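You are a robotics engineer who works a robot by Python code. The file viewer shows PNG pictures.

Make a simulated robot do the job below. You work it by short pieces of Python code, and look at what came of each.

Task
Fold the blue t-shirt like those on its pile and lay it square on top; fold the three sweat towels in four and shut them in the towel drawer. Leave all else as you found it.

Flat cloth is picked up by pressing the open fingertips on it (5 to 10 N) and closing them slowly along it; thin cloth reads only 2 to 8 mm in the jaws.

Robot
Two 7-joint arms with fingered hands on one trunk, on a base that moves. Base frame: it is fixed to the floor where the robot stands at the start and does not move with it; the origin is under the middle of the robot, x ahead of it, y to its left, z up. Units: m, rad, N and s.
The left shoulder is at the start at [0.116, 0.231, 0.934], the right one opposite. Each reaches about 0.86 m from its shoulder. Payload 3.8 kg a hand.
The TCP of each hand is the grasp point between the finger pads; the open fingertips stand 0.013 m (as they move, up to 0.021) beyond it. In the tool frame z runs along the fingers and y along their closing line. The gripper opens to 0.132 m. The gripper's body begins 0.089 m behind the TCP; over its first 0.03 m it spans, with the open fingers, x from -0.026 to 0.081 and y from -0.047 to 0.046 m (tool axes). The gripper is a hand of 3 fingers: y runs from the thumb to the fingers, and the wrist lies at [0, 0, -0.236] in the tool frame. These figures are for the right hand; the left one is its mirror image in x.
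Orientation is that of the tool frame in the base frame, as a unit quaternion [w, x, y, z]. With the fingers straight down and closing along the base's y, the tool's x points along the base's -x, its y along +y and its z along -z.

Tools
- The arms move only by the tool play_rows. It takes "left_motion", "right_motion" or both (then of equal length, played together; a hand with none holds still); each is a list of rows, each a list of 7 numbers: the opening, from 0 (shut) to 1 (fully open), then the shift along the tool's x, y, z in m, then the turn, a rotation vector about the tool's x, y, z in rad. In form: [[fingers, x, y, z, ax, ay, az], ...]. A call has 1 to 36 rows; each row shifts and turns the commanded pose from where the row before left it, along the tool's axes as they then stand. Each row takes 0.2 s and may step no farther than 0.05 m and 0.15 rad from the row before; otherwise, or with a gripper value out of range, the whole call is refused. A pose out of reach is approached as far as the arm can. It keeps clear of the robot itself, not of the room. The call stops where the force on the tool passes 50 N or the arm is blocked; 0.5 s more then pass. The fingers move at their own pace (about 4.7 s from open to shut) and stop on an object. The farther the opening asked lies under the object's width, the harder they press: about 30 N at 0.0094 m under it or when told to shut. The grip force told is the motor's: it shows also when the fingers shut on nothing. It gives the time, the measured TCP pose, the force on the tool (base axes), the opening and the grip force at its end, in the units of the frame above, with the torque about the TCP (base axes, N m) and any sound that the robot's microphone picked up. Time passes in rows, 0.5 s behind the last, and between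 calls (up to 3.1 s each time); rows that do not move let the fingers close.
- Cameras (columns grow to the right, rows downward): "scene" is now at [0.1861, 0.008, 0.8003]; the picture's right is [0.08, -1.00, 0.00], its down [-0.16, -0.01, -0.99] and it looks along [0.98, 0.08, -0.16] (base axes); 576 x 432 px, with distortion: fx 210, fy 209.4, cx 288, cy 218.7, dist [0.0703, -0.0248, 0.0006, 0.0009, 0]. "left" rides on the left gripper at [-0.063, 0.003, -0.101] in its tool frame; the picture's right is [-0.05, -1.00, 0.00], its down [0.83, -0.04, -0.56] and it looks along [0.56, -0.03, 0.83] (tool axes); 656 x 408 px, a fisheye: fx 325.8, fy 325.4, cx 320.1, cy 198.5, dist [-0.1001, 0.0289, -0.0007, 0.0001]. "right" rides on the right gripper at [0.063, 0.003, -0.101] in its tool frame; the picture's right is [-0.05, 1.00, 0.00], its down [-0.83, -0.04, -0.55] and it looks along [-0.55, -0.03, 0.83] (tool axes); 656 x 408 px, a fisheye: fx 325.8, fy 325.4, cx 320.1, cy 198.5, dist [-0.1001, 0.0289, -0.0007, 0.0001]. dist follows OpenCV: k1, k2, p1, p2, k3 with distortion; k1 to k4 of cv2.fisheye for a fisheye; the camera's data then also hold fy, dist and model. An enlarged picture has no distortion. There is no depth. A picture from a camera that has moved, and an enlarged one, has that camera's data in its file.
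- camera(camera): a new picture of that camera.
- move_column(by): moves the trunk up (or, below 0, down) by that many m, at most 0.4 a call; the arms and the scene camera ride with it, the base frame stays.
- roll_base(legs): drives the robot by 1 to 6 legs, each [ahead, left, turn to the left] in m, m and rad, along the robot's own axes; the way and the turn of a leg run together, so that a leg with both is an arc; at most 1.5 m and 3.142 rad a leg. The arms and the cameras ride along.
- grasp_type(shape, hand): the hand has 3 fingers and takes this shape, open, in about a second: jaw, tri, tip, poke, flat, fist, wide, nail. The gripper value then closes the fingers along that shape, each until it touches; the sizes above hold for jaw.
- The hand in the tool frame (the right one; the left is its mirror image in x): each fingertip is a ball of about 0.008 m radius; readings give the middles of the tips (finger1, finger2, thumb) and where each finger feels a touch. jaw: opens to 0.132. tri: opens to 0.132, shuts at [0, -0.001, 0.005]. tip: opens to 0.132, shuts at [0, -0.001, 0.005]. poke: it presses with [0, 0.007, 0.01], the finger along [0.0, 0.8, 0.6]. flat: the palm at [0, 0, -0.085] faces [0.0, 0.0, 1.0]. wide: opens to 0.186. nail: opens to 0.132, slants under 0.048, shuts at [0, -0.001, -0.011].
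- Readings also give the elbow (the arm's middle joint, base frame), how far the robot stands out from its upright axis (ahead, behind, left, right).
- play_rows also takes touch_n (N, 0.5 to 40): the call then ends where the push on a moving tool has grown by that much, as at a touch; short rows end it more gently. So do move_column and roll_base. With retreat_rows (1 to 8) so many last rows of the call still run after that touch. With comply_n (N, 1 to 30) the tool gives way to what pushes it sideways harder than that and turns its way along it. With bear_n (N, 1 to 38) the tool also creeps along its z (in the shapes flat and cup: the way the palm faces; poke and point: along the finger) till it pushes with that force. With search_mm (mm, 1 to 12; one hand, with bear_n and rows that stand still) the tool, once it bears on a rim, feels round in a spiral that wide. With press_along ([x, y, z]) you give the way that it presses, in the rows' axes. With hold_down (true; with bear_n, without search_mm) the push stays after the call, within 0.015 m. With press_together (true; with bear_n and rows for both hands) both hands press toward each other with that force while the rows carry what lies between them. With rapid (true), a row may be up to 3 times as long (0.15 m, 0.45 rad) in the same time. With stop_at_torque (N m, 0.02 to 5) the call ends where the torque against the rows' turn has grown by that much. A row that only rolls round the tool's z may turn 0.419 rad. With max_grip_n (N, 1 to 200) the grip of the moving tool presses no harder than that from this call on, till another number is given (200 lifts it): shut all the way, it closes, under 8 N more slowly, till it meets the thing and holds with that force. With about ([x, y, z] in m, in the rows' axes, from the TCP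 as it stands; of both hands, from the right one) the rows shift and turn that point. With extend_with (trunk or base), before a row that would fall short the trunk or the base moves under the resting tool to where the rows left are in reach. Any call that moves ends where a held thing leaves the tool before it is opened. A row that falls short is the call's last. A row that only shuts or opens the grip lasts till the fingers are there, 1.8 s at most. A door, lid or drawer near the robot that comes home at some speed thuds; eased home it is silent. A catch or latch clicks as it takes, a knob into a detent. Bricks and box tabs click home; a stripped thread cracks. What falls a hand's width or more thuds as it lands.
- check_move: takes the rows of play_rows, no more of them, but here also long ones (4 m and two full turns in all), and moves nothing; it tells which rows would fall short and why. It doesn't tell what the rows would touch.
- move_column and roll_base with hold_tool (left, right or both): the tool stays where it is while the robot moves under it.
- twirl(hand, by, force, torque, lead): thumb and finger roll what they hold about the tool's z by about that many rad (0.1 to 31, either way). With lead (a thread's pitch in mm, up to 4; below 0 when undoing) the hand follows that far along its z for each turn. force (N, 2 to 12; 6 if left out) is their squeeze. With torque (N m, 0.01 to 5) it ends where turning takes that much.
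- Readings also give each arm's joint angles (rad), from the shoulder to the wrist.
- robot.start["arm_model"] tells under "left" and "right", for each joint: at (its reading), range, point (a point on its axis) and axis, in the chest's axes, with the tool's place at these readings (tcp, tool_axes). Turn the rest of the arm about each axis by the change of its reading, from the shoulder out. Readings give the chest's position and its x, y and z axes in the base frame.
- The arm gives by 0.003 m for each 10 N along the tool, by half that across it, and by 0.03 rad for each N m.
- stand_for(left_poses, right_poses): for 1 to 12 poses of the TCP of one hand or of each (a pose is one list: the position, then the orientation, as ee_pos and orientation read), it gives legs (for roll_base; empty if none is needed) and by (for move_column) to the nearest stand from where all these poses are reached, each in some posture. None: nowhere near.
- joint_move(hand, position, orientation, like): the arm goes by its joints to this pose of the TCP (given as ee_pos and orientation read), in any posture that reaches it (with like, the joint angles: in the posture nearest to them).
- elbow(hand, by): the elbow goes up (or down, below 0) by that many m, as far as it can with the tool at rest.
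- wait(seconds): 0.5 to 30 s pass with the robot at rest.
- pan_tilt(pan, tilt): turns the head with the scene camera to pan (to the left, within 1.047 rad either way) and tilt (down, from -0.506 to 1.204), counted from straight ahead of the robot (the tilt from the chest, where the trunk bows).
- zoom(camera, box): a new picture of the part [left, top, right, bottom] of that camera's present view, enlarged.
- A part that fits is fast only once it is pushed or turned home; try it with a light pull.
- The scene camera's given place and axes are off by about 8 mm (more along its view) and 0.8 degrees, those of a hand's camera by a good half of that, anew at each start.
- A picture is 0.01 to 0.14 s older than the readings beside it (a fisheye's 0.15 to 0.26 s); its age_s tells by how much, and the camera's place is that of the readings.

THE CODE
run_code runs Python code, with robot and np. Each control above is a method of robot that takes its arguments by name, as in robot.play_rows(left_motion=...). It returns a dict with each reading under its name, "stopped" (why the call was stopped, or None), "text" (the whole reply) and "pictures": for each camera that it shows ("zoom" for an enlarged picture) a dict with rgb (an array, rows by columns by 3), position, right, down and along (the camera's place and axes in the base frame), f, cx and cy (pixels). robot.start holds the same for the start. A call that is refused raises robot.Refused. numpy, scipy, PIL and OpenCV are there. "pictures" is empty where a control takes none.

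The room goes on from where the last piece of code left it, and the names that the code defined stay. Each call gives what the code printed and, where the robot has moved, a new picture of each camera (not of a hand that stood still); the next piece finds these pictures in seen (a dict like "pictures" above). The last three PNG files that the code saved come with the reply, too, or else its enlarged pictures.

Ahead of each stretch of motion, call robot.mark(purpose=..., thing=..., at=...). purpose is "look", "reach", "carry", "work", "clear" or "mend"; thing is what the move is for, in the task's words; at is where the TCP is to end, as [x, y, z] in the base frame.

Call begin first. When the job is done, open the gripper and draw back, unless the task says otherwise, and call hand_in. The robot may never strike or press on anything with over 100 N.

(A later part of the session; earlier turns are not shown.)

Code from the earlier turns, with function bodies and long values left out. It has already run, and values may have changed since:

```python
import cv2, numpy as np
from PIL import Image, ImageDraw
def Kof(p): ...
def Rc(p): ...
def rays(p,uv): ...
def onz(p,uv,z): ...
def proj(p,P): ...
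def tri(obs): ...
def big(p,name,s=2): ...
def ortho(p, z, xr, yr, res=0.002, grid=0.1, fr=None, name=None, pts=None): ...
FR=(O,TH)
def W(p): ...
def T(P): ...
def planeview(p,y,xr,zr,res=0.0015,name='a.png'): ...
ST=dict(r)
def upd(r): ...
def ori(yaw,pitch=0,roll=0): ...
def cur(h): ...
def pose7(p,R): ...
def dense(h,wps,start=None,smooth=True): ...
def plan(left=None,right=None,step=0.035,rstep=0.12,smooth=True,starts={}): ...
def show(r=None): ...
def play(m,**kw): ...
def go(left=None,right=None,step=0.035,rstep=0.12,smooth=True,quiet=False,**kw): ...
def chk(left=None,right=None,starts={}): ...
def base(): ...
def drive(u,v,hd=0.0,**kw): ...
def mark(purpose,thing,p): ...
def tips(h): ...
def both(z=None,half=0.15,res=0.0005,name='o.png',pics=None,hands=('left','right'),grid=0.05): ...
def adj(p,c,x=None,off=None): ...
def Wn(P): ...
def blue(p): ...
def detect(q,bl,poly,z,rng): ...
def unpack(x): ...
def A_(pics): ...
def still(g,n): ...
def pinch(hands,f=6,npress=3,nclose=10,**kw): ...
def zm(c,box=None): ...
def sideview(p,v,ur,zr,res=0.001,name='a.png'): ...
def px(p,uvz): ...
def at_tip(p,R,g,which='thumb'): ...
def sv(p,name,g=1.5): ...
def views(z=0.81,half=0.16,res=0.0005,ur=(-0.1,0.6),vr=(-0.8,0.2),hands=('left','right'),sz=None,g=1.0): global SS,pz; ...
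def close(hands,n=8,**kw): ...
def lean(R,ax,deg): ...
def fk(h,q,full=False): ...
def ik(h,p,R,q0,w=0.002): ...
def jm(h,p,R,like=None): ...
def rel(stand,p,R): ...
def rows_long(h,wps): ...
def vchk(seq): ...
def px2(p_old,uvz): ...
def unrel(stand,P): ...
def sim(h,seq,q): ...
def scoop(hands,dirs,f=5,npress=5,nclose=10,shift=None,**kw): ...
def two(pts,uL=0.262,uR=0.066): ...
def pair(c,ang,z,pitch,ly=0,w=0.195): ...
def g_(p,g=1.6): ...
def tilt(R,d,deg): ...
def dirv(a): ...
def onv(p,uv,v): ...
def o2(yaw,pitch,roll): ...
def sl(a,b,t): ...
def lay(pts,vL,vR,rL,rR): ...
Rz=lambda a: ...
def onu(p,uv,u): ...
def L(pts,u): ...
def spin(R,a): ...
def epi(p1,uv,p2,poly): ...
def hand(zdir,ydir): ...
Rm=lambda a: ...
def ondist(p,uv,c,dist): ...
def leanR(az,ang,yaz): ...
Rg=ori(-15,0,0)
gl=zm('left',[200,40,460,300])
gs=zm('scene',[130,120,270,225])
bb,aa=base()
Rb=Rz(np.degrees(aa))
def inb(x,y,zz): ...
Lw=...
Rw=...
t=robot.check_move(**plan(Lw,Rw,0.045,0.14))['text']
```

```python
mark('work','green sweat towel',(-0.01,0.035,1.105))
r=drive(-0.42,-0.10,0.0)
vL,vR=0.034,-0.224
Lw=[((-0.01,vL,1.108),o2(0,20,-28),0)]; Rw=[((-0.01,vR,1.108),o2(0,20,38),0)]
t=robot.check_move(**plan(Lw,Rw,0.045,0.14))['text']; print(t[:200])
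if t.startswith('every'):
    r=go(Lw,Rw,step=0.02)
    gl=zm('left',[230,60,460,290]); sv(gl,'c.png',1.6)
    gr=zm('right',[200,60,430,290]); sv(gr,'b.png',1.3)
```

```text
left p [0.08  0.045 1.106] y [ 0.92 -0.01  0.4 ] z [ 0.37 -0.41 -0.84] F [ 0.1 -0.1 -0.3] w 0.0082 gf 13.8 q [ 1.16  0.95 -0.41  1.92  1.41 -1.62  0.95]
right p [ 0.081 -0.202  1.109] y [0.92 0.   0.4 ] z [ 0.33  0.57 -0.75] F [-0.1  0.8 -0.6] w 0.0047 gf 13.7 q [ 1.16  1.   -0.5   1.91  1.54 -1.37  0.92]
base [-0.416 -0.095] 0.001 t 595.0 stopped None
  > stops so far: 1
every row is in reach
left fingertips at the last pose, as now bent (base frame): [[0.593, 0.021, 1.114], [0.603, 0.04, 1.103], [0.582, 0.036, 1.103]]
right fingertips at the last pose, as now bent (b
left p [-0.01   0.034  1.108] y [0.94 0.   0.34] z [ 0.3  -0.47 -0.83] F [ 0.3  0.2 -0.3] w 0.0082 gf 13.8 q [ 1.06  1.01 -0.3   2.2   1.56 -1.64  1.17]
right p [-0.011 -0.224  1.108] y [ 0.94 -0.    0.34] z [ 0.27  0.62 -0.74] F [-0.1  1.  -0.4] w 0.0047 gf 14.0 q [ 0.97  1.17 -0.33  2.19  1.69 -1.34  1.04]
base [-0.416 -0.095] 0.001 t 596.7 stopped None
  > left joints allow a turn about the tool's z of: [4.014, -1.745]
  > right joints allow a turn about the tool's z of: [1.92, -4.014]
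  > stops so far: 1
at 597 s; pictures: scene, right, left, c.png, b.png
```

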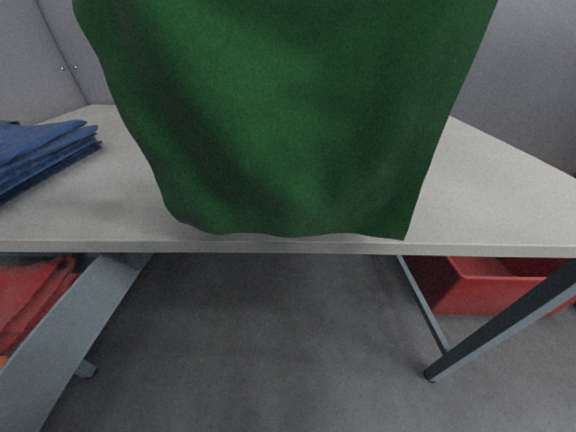

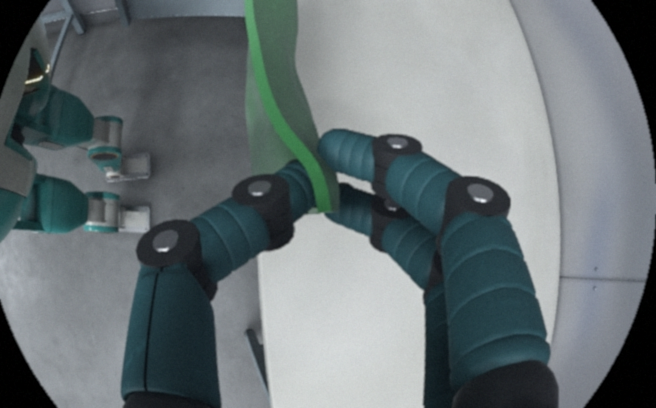

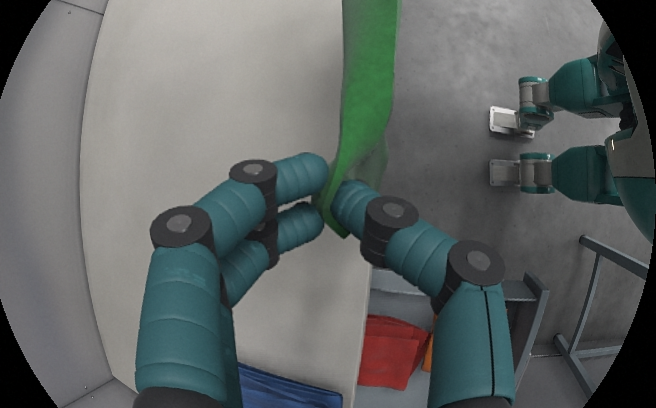

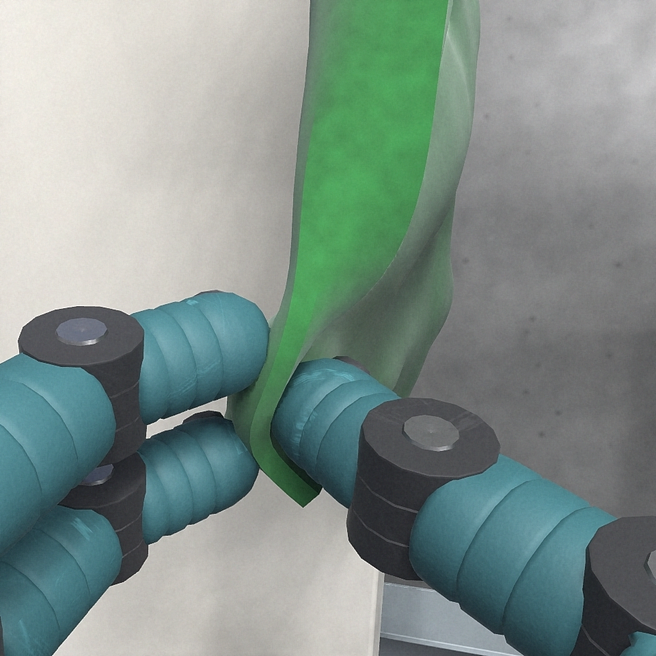

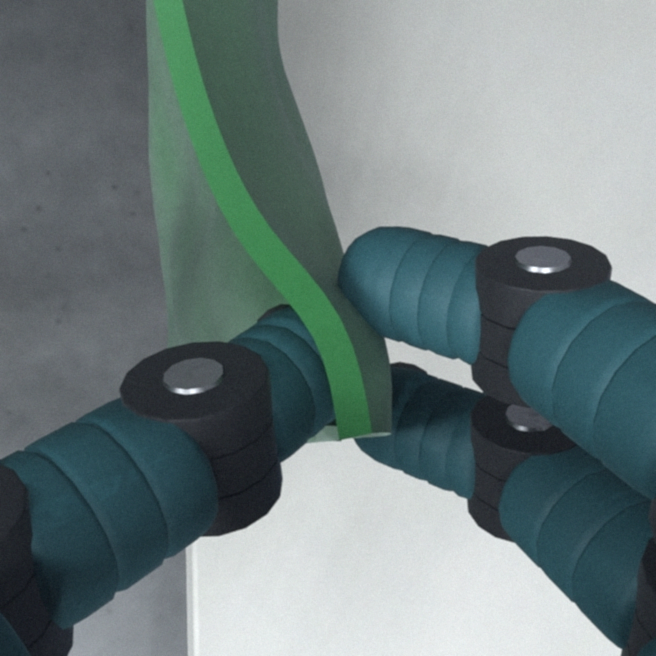

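```python
import inspect
show()
```

```text
left p [-0.01   0.034  1.108] y [0.94 0.   0.34] z [ 0.3  -0.47 -0.83] F [ 0.3  0.2 -0.3] w 0.0082 gf 13.8 q [ 1.06  1.01 -0.3   2.2   1.56 -1.64  1.17]
right p [-0.011 -0.224  1.108] y [ 0.94 -0.    0.34] z [ 0.27  0.62 -0.74] F [-0.1  1.  -0.4] w 0.0047 gf 14.0 q [ 0.97  1.17 -0.33  2.19  1.69 -1.34  1.04]
base [-0.416 -0.095] 0.001 t 596.7 stopped None
at 597 s; pictures: none, as the robot has not moved
```

```python
SS=A_(robot.camera(camera='scene')['pictures'])
sv(SS['scene'],'s.png',1.2)
pl=zm('left'); pr=zm('right')
sv(pl,'l.png',1.3); sv(pr,'r.png',1.3)
```

```text
at 599 s; pictures: s.png, l.png, r.png
```

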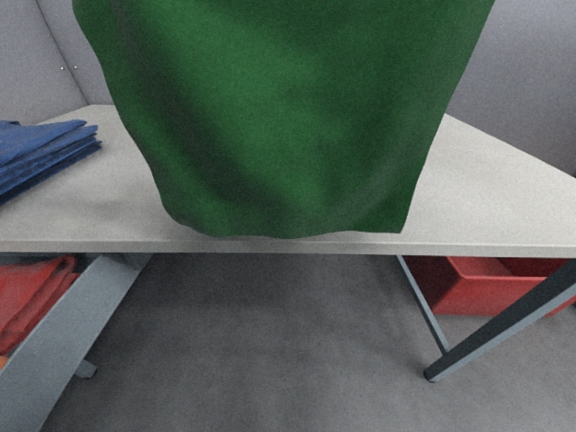

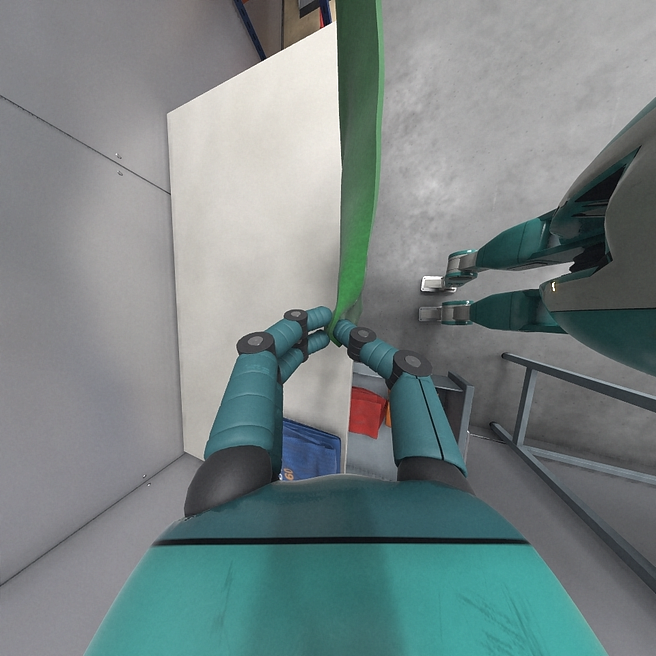

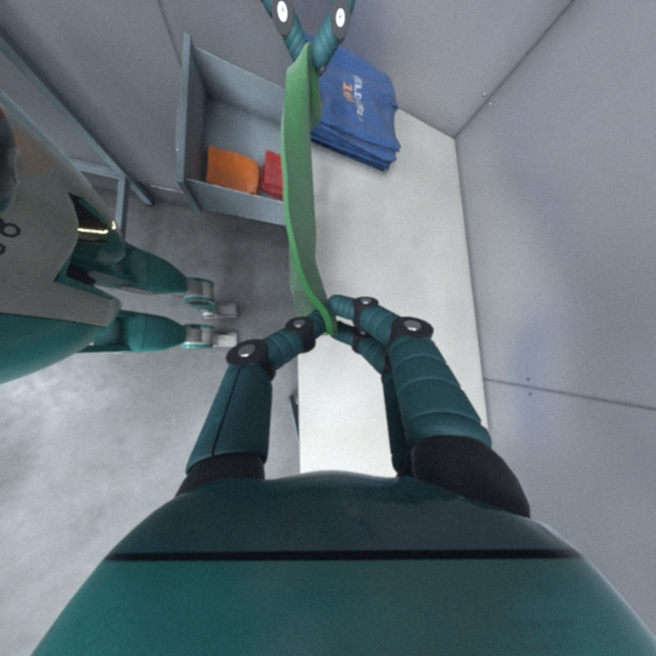

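```python
def lay0(pts,vL,vR,rL,rR):
    return [((u,vL,z),o2(0,p,rl),None) for (u,z,p),rl in zip(pts,rL)],[((u,vR,z),o2(0,p,rr),None) for (u,z,p),rr in zip(pts,rR)]
pts=[(-0.045,1.04,18),(0.03,0.98,15),(0.14,0.925,13),(0.24,0.9,20)]
Lw,Rw=lay0(pts,vL,vR,[-27,-24,-20,-15],[33,27,21,15])
chk(Lw,Rw)
pts2=pts+[(0.27,0.89,22),(0.18,0.92,26),(0.10,0.882,35),(0.04,0.833,44)]
L2,R2=lay0(pts2,vL,vR,[-27,-24,-20,-15,-15,-12,-8,-5],[33,27,21,15,15,12,8,5])
chk(L2,R2)
st=(base()[0][0],base()[0][1],0)
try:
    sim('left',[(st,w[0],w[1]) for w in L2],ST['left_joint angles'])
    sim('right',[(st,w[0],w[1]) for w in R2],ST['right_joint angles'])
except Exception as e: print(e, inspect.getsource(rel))
```

```text
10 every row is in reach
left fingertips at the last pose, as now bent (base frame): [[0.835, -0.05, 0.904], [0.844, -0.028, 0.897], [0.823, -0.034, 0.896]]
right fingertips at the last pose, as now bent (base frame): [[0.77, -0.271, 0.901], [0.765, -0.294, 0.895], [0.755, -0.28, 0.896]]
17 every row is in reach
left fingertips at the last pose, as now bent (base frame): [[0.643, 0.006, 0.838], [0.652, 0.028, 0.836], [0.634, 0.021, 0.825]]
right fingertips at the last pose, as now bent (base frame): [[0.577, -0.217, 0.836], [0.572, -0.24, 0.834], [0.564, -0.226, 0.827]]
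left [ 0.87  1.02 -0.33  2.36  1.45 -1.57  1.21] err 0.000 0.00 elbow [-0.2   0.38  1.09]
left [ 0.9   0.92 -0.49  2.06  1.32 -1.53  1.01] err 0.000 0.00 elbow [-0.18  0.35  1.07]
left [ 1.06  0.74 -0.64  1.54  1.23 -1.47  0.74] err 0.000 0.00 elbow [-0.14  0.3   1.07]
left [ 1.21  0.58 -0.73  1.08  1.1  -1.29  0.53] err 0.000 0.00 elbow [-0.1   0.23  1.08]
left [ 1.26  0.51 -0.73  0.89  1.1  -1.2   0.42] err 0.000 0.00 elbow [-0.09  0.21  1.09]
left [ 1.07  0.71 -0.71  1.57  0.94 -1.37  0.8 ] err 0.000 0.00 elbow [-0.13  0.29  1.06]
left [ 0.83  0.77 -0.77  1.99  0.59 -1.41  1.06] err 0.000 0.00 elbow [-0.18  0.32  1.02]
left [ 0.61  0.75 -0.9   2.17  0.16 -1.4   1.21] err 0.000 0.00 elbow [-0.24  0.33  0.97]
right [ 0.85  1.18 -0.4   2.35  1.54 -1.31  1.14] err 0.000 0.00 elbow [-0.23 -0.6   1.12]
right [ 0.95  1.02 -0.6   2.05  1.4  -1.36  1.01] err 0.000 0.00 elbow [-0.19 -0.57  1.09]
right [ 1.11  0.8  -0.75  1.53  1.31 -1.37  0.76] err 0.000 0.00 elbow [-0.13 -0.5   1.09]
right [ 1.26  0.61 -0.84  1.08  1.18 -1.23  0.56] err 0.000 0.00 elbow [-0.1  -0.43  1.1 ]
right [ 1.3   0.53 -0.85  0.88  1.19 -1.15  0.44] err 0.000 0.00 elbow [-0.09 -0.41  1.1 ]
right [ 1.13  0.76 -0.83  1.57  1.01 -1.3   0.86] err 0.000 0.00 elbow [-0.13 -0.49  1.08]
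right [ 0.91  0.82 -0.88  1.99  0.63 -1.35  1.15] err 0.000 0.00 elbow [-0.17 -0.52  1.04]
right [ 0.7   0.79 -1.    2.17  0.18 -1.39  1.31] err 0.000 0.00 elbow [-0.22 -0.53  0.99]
at 599 s; pictures: scene
```

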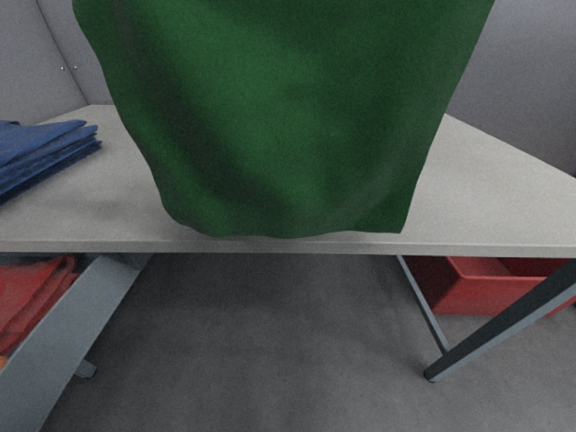

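```python
pts=[(-0.05,1.085,19),(-0.05,1.035,18),(0.03,0.98,15),(0.14,0.925,13),(0.24,0.9,20)]
Lw,Rw=lay0(pts,vL,vR,[-28,-27,-24,-20,-15],[36,33,27,21,15])
m=plan(Lw,Rw,0.022,0.1)
t=robot.check_move(**m)['text']; print(t[:40],len(m['left_motion']))
if t.startswith('every'):
    mark('work','green sweat towel',(0.24,-0.095,0.9))
    r=play(m); show(r)
    views(z=0.808,half=0.3,res=0.001,ur=(-0.1,0.45),vr=(-0.4,0.25))
    sv(SS['scene'],'s.png',1.2)
```

```text
every row is in reach
left fingertips at 20
left p [0.24  0.033 0.9  ] y [ 0.94 -0.    0.34] z [ 0.33 -0.26 -0.91] F [-0.2 -0.5 -0.5] w 0.0082 gf 14.1 q [ 1.21  0.57 -0.71  1.08  1.09 -1.3   0.52]
right p [ 0.24  -0.224  0.9  ] y [0.94 0.01 0.34] z [ 0.33  0.26 -0.91] F [0.1 0.9 0. ] w 0.0047 gf 13.8 q [ 1.25  0.6  -0.83  1.08  1.17 -1.24  0.55]
base [-0.416 -0.095] 0.001 t 603.8 stopped None
  > left joints allow a turn about the tool's z of: [3.491, -3.316]
  > right joints allow a turn about the tool's z of: [3.316, -3.491]
  > stops so far: 1
at 604 s; pictures: scene, right, left, o1.png, o.png, s.png
```

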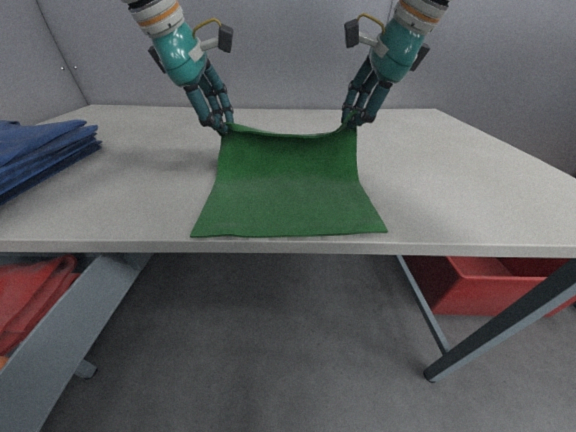

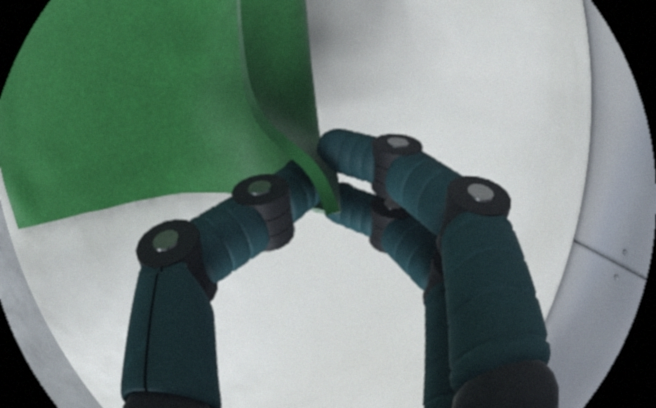

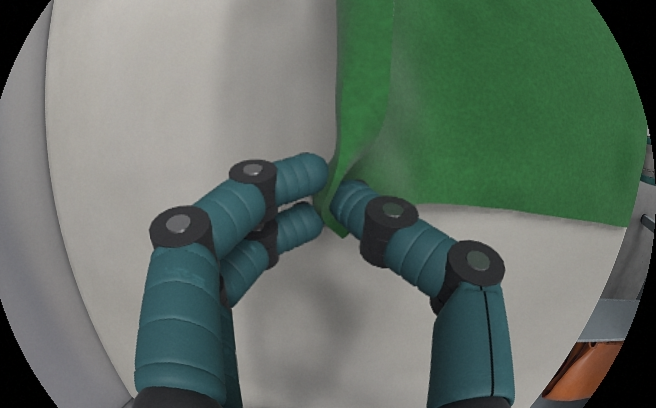

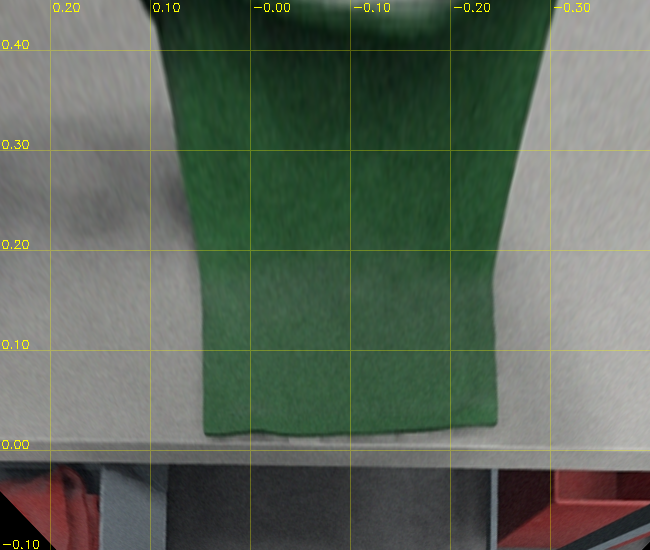

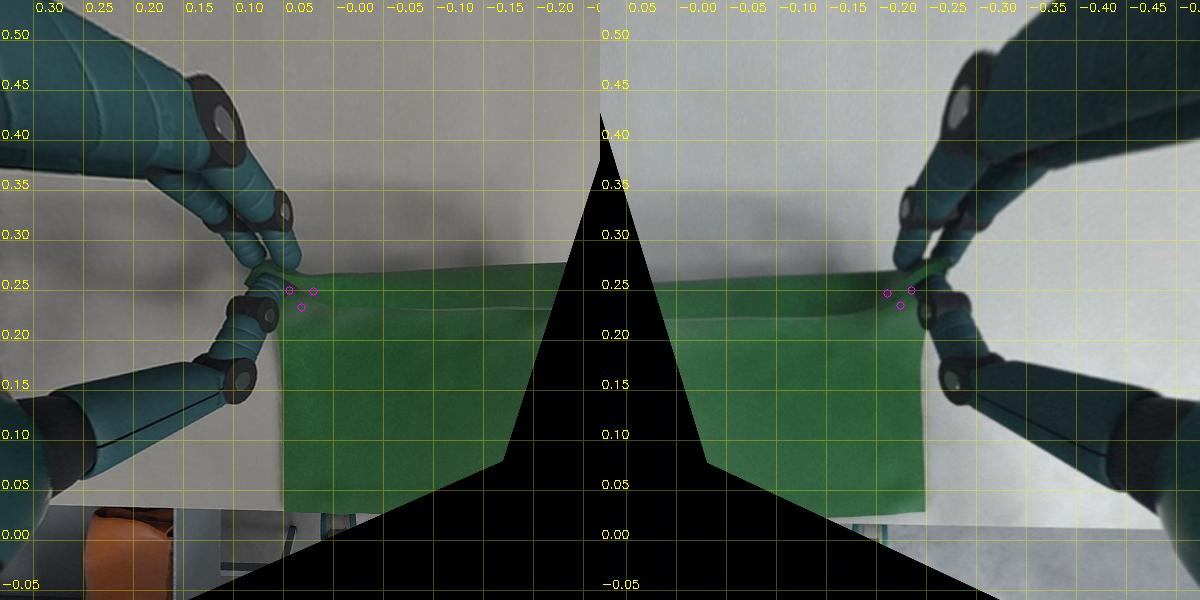

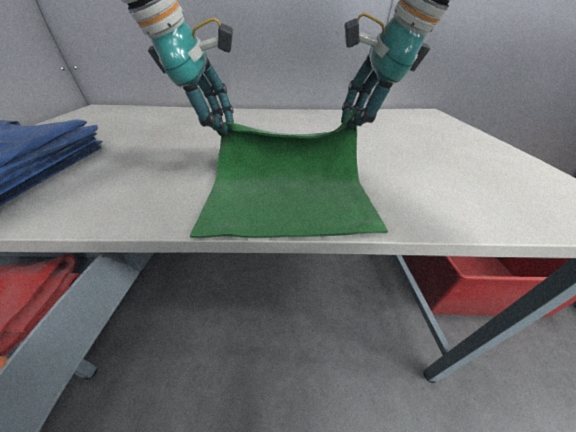

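```python
a=zm('left',[250,120,420,280]); b=zm('right',[240,100,410,260])
Image.fromarray(np.clip(np.hstack([a['rgb'],b['rgb']])*1.6,0,255).astype(np.uint8)).save('g.png')
zs=zm('scene',[170,170,410,260]); sv(zs,'zs.png',1.3)
print(zs['rgb'].shape)
print(T(onz(SS['scene'],[(191,236),(387,231),(288,235)],0.808)))
print(T(onz(adj(seen['left'],'left'),[(626,226)],0.808)),T(onz(adj(seen['right'],'right'),[(19,227)],0.808)))
```

```text
(435, 576, 3)
[[ 0.0166  0.0439  0.808 ]
 [ 0.0269 -0.246   0.808 ]
 [ 0.018  -0.0972  0.808 ]]
[[0.031  0.0488 0.808 ]] [[ 0.031  -0.2479  0.808 ]]
at 604 s; pictures: g.png, zs.png
```

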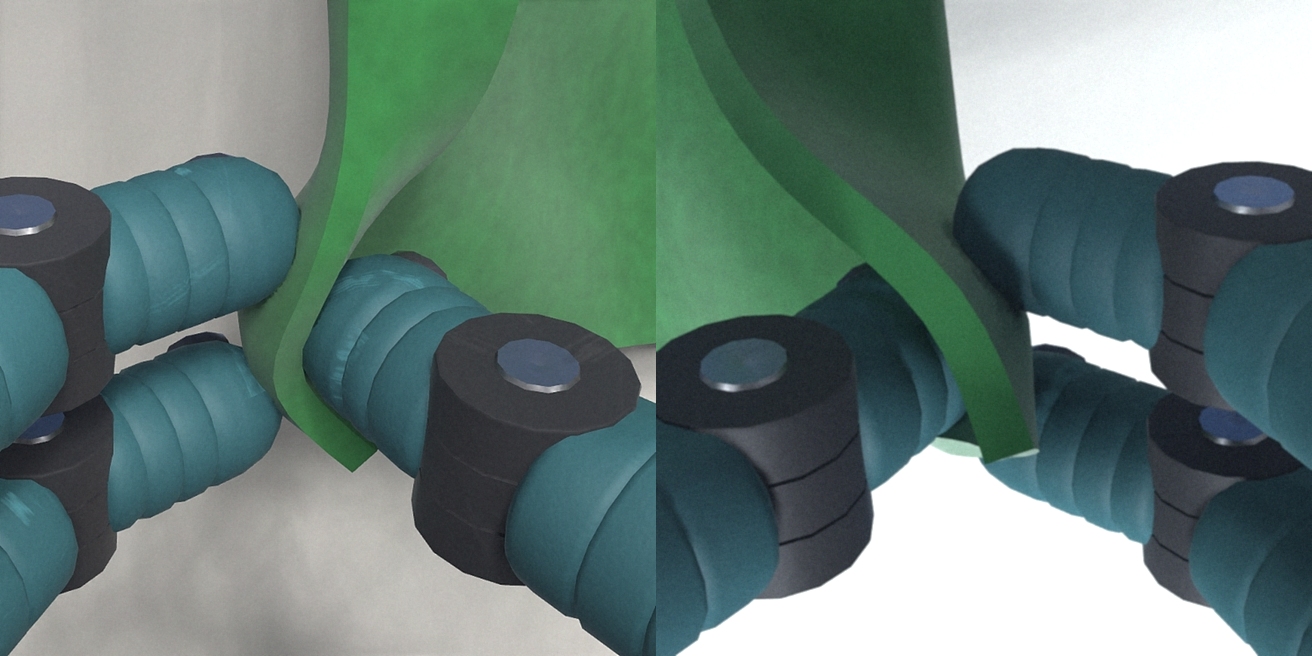

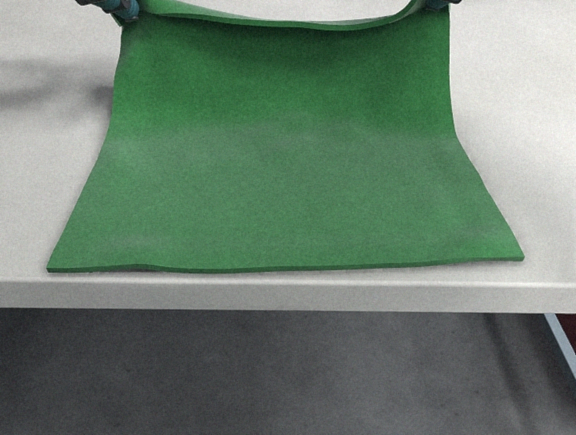

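```python
Lw=[((0.18,0.032,0.92),o2(0,26,-12),None),((0.10,0.030,0.884),o2(0,35,-8),None),((0.036,0.029,0.834),o2(0,44,-5),None)]
Rw=[((0.183,-0.226,0.92),o2(0,26,12),None),((0.106,-0.228,0.884),o2(0,35,8),None),((0.044,-0.229,0.832),o2(0,44,5),None)]
m=plan(Lw,Rw,0.018,0.1)
t=robot.check_move(**m)['text']; print(t[:40],len(m['left_motion']))
if t.startswith('every'):
    mark('work','green sweat towel',(0.04,-0.1,0.833))
    r=play(m); show(r)
    views(z=0.815,half=0.2,res=0.0007,ur=(-0.1,0.45),vr=(-0.4,0.25))
    sv(zm('scene',[150,130,430,280]),'s.png',1.3)
```

```text
every row is in reach
left fingertips at 13
left p [0.036 0.029 0.834] y [0.72 0.01 0.69] z [ 0.69 -0.09 -0.72] F [-0.2 -0.1 -0.1] w 0.0078 gf 13.5 q [ 0.65  0.77 -0.95  2.18  0.16 -1.4   1.27]
right p [ 0.044 -0.228  0.831] y [ 0.72 -0.    0.7 ] z [ 0.7   0.09 -0.71] F [ 0.1  0.8 -0.2] w 0.0035 gf 14.3 q [ 0.75  0.83 -1.06  2.16  0.18 -1.36  1.38]
base [-0.416 -0.095] 0.001 t 607.6 stopped None
  > left joints allow a turn about the tool's z of: [5.76, -2.618]
  > right joints allow a turn about the tool's z of: [2.793, -5.76]
  > stops so far: 1
at 608 s; pictures: scene, right, left, o1.png, o.png, s.png
```

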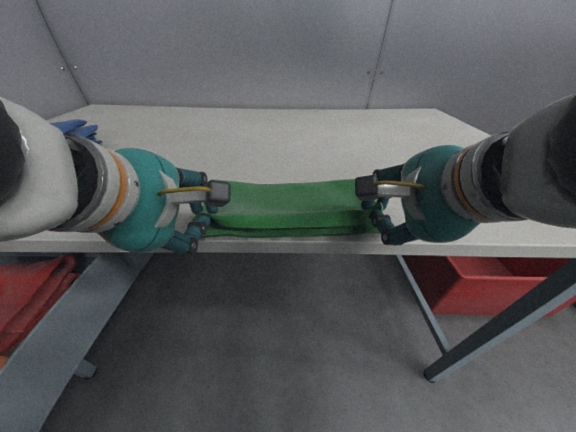

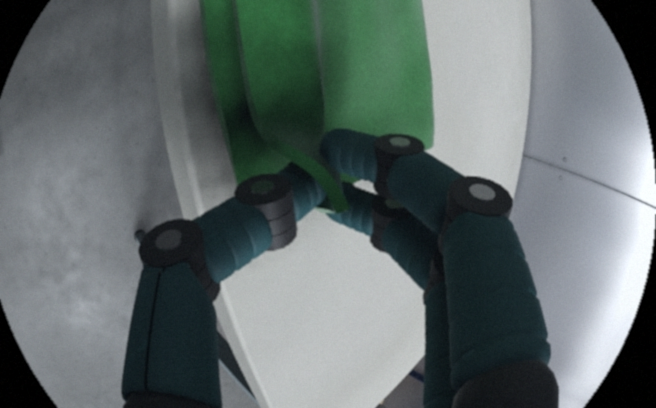

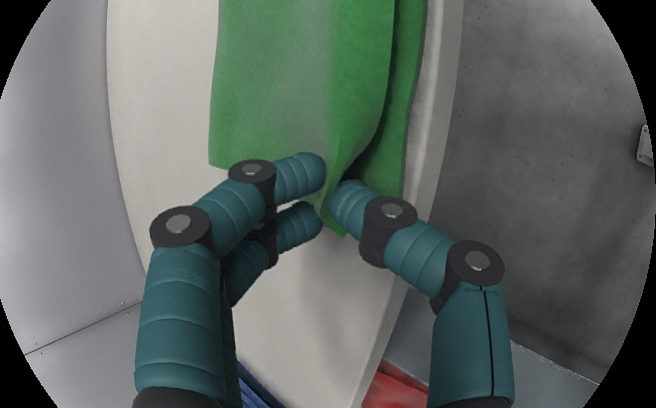

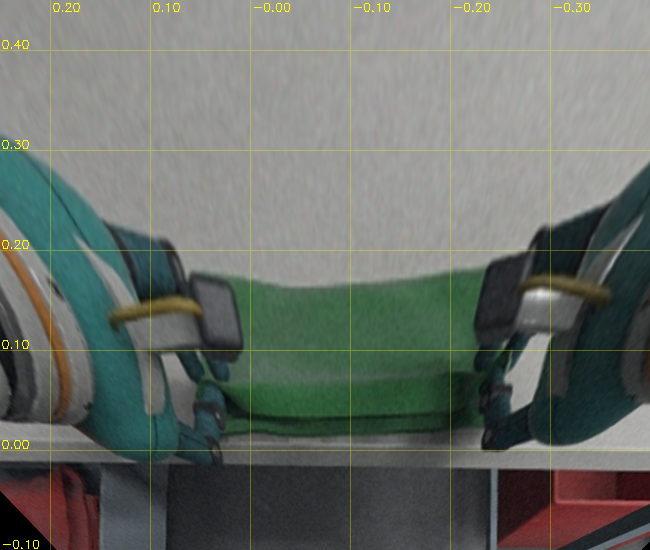

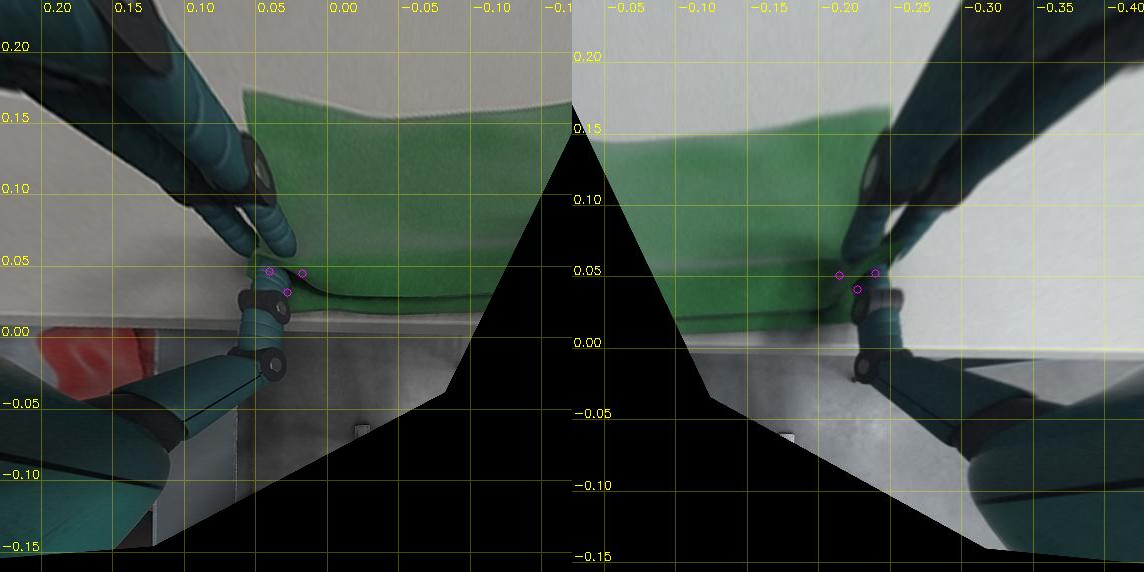

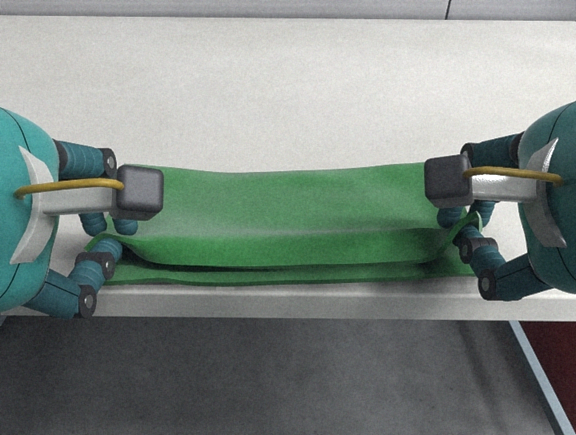

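```python
pl_,Rl=cur('left'); pr_,Rr=cur('right')
def relw(p,R,v,roll):
    return [(p+[0,0,0.002],R,0.17),(p+[-0.001,0,0.003],R,0.17),(p+[-0.045,0,0.004],R,0.17)]
mark('clear','green sweat towel',(-0.03,0.03,0.88))
mL=[[0.17,*map(float,Rl.inv().apply([0,0,0.001])),0,0,0]]*3+still(0.17,1)
mR=[[0.17,*map(float,Rr.inv().apply([0,0,0.0013])),0,0,0]]*3+still(0.17,1)
st={'left':(pl_+[0,0,0.003],Rl,0.17),'right':(pr_+[0,0,0.004],Rr,0.17)}
m=plan([(pl_+[-0.045,0,0.003],Rl,0.17),(pl_+[-0.06,0,0.04],Rl,0.17)],[(pr_+[-0.047,0,0.004],Rr,0.17),(pr_+[-0.062,0,0.04],Rr,0.17)],0.014,0.1)
m={'left_motion':mL+m['left_motion'],'right_motion':mR+m['right_motion']}
t=robot.check_move(**m)['text']; print(t[:40],len(m['left_motion']))
if t.startswith('every'):
    r=play(m); show(r)
    views(z=0.812,half=0.22,res=0.0007,ur=(-0.1,0.45),vr=(-0.4,0.25))
    sv(zm('scene',[150,130,430,280]),'s.png',1.3)
```

```text
every row is in reach
left fingertips at 11
left p [-0.024  0.029  0.877] y [0.72 0.   0.7 ] z [ 0.69 -0.09 -0.72] F [0.  0.2 0. ] w 0.0234 gf 0.0 q [ 0.62  0.78 -0.94  2.44  0.14 -1.63  1.3 ]
right p [-0.018 -0.229  0.875] y [ 0.72 -0.01  0.7 ] z [ 0.7   0.09 -0.71] F [ 0.1  0.7 -0.1] w 0.0234 gf 0.1 q [ 0.72  0.87 -1.05  2.43  0.18 -1.58  1.42]
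base [-0.416 -0.095] 0.001 t 610.5 stopped None
  > left joints allow a turn about the tool's z of: [5.934, -2.443]
  > right joints allow a turn about the tool's z of: [2.793, -5.934]
  > stops so far: 1
at 610 s; pictures: scene, right, left, o1.png, o.png, s.png
```

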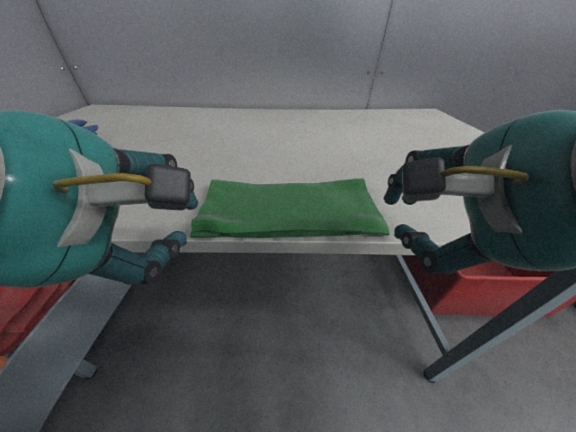

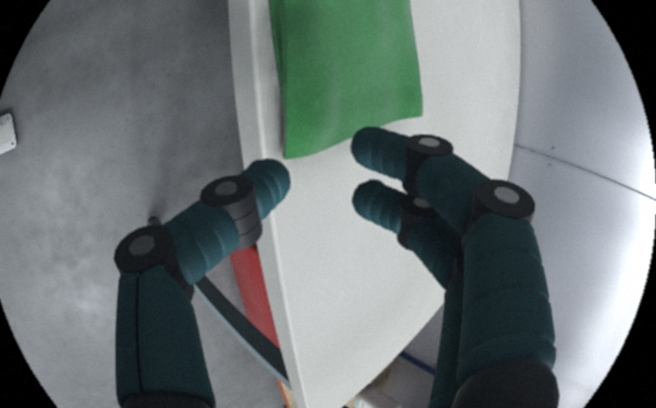

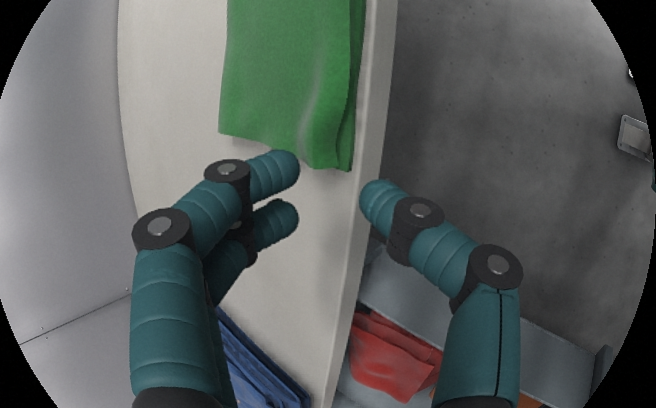

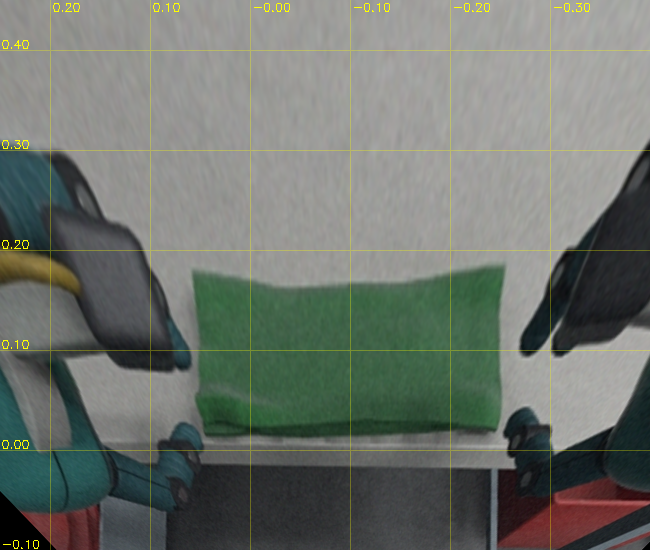

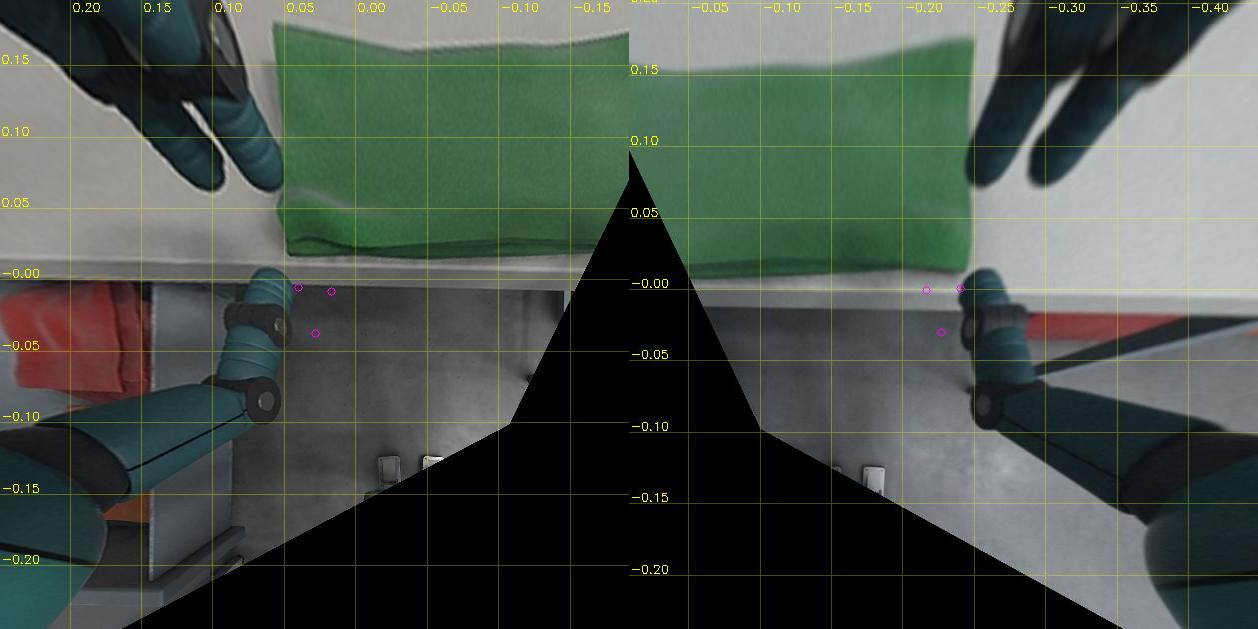

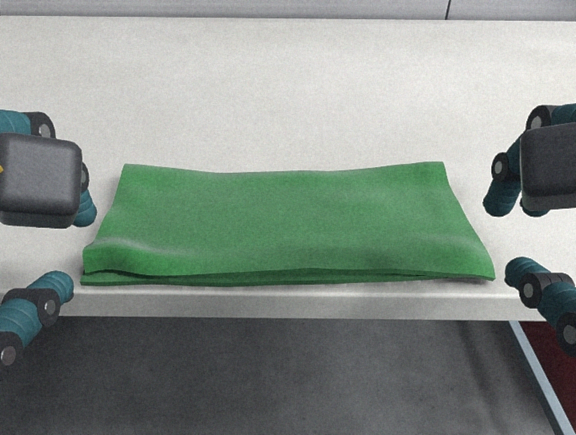

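```python
print(ST['left_fingertips'])
Lw=[((0.025,-0.02,0.895),o2(-35,25,-3),0.46),((0.08,-0.085,0.875),o2(-82,4,0),0.46),((0.089,-0.0975,0.85),o2(-90,0,0),0.46)]
Rw=[((-0.02,-0.29,0.915),o2(0,42,6),0.17),((-0.02,-0.37,0.95),o2(0,40,8),0.17),((-0.02,-0.39,0.96),o2(0,40,8),0.17)]
m=plan(Lw,Rw,0.03,0.13)
t=robot.check_move(**m)['text']; print(t[:40],len(m['left_motion']))
sim('left',[(st0,w[0],w[1]) for st0 in [(base()[0][0],base()[0][1],0)] for w in Lw],ST['left_joint angles'])
if t.startswith('every'):
    mark('reach','green sweat towel',(0.089,-0.0975,0.85))
    r=play(m); show(r); print(ST['left_fingertips'])
    views(z=0.812,half=0.18,res=0.0005,ur=(-0.1,0.45),vr=(-0.4,0.25),hands=('left',))
    sv(zm('scene',[150,130,430,280]),'s.png',1.3)
```

```text
[[-0.0112, 0.0199, 0.004], [0.0118, 0.02, 0.0054], [0.0, -0.0211, 0.0033]]
right hand would fall short: row 8 (row  14
left [ 1.    0.65 -0.91  2.09  0.73 -1.73  0.71] err 0.000 0.00 elbow [-0.14  0.27  1.03]
left [ 1.27  0.39 -0.95  1.39  1.07 -1.7  -0.33] err 0.000 0.00 elbow [-0.09  0.17  1.07]
left [ 1.29  0.31 -0.98  1.19  1.11 -1.65 -0.55] err 0.000 0.00 elbow [-0.09  0.14  1.07]
at 610 s; pictures: scene
```

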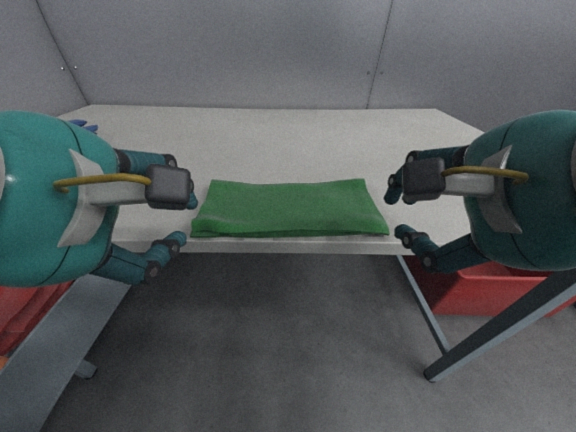

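```python
Rw=[((-0.005,-0.29,0.895),o2(0,42,6),0.17),((0.02,-0.38,0.91),o2(0,40,8),0.17),((0.025,-0.40,0.91),o2(0,40,8),0.17)]
m=plan(Lw,Rw,0.03,0.13)
t=robot.check_move(**m)['text']; print(t[:300],len(m['left_motion']))
if t.startswith('every'):
    mark('reach','green sweat towel',(0.089,-0.0975,0.85))
    r=play(m); show(r); print(ST['left_fingertips'])
    views(z=0.812,half=0.18,res=0.0005,ur=(-0.1,0.45),vr=(-0.4,0.25),hands=('left',))
    sv(zm('scene',[150,130,430,280]),'s.png',1.3)
```

```text
every row is in reach
left fingertips at the last pose, as now bent (base frame): [[0.632, -0.134, 0.845], [0.655, -0.142, 0.845], [0.655, -0.099, 0.846]]
right fingertips at the last pose, as now bent (base frame): [[0.524, -0.383, 0.92], [0.521, -0.407, 0.918], [0.492, -0.387, 0.894]] 14
left p [ 0.089 -0.098  0.85 ] y [ 0. -1.  0.] z [ 0.  0. -1.] F [-0.4  0.1 -0.2] w 0.0601 gf 0.2 q [ 1.36  0.34 -1.09  1.18  1.22 -1.58 -0.52]
right p [ 0.025 -0.4    0.911] y [0.77 0.   0.64] z [ 0.64  0.14 -0.76] F [-0.2  0.6 -0.4] w 0.0234 gf 0.2 q [ 0.59  1.54 -0.77  2.31  0.72 -0.86  1.2 ]
base [-0.416 -0.095] 0.001 t 613.8 stopped None
  > left joints allow a turn about the tool's z of: [2.443, -4.189]
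  > right joints allow a turn about the tool's z of: [3.491, -4.538]
  > stops so far: 1
[[-0.0116, 0.0375, 0.0047], [0.0125, 0.0384, 0.0049], [0.0003, -0.039, 0.0037]]
at 614 s; pictures: scene, right, left, o1.png, o.png, s.png
```

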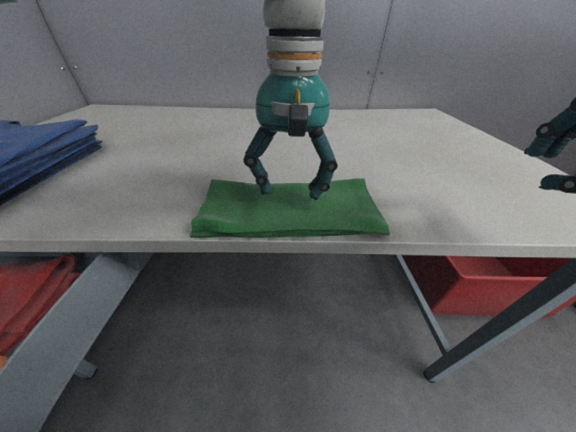

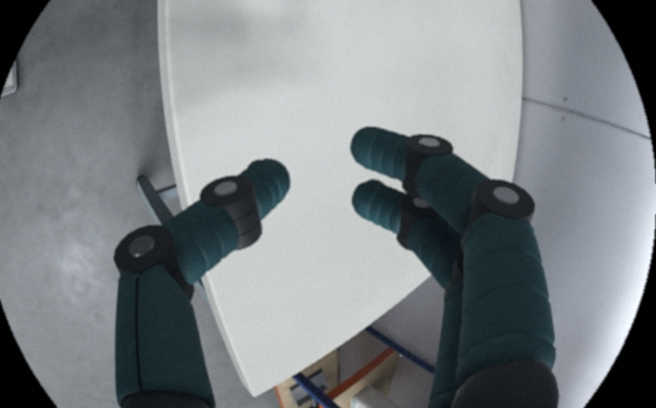

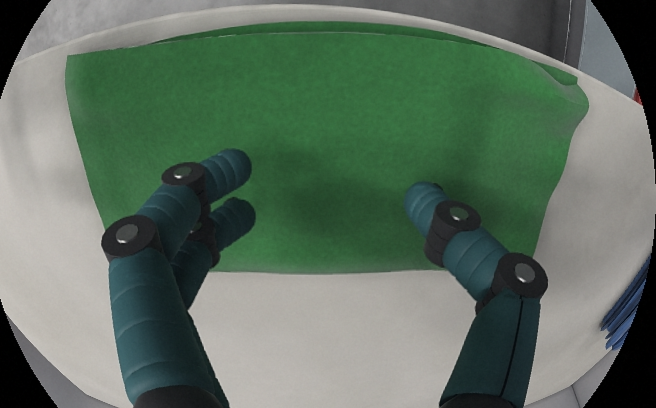

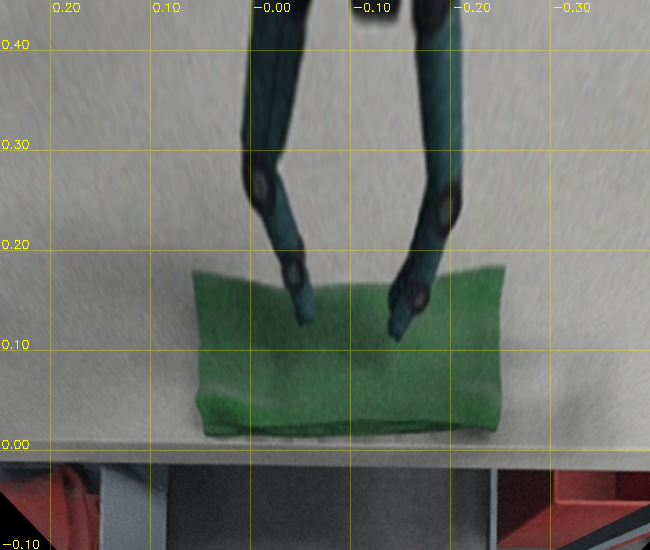

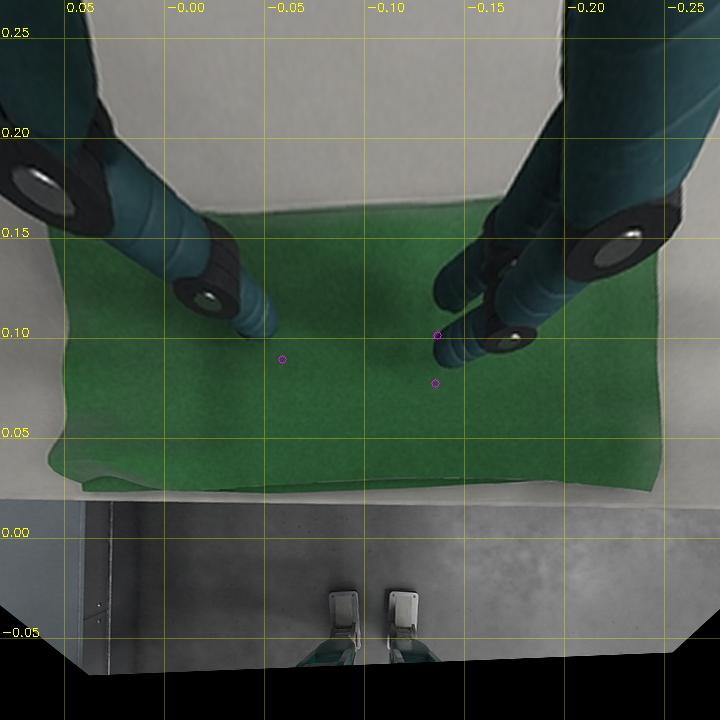

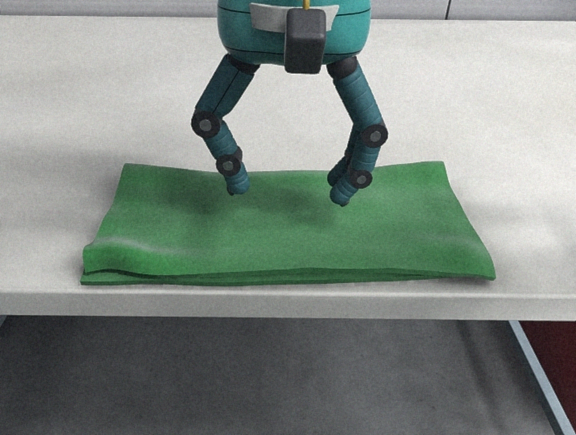

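```python
mark('reach','green sweat towel',(0.094,-0.099,0.824))
r=go([((0.094,-0.099,0.829),o2(-90,0,-0.8),0.46)],None,step=0.012,quiet=True)
mark('work','green sweat towel',(0.094,-0.099,0.822))
r=pinch(['left'],f=9,npress=6,nclose=16,max_grip_n=14)
print(ST['left_fingertips'])
sv(zm('scene',[180,130,400,280]),'s.png',1.4)
```

```text
left p [ 0.094 -0.1    0.82 ] y [-0.   -1.    0.02] z [ 0.   -0.02 -1.  ] F [-0.5 -0.9  8.3] w 0.014 gf 13.7 q [ 1.32  0.31 -1.11  1.12  1.19 -1.52 -0.56]
right p [ 0.025 -0.4    0.911] y [0.77 0.   0.64] z [ 0.64  0.14 -0.76] F [-0.   0.7  0. ] w 0.0234 gf 0.0 q [ 0.59  1.53 -0.77  2.31  0.72 -0.86  1.2 ]
base [-0.416 -0.095] 0.001 t 622.2 stopped None
  > left_mean force: [-0.48, 0.02, 8.21]
  > right_mean force: [0.02, 0.59, -0.21]
  > left joints allow a turn about the tool's z of: [2.443, -4.189]
  > stops so far: 1
[[-0.0118, 0.0118, 0.004], [0.0121, 0.0119, 0.0039], [0.0001, -0.0119, 0.002]]
at 622 s; pictures: scene, left, s.png
```

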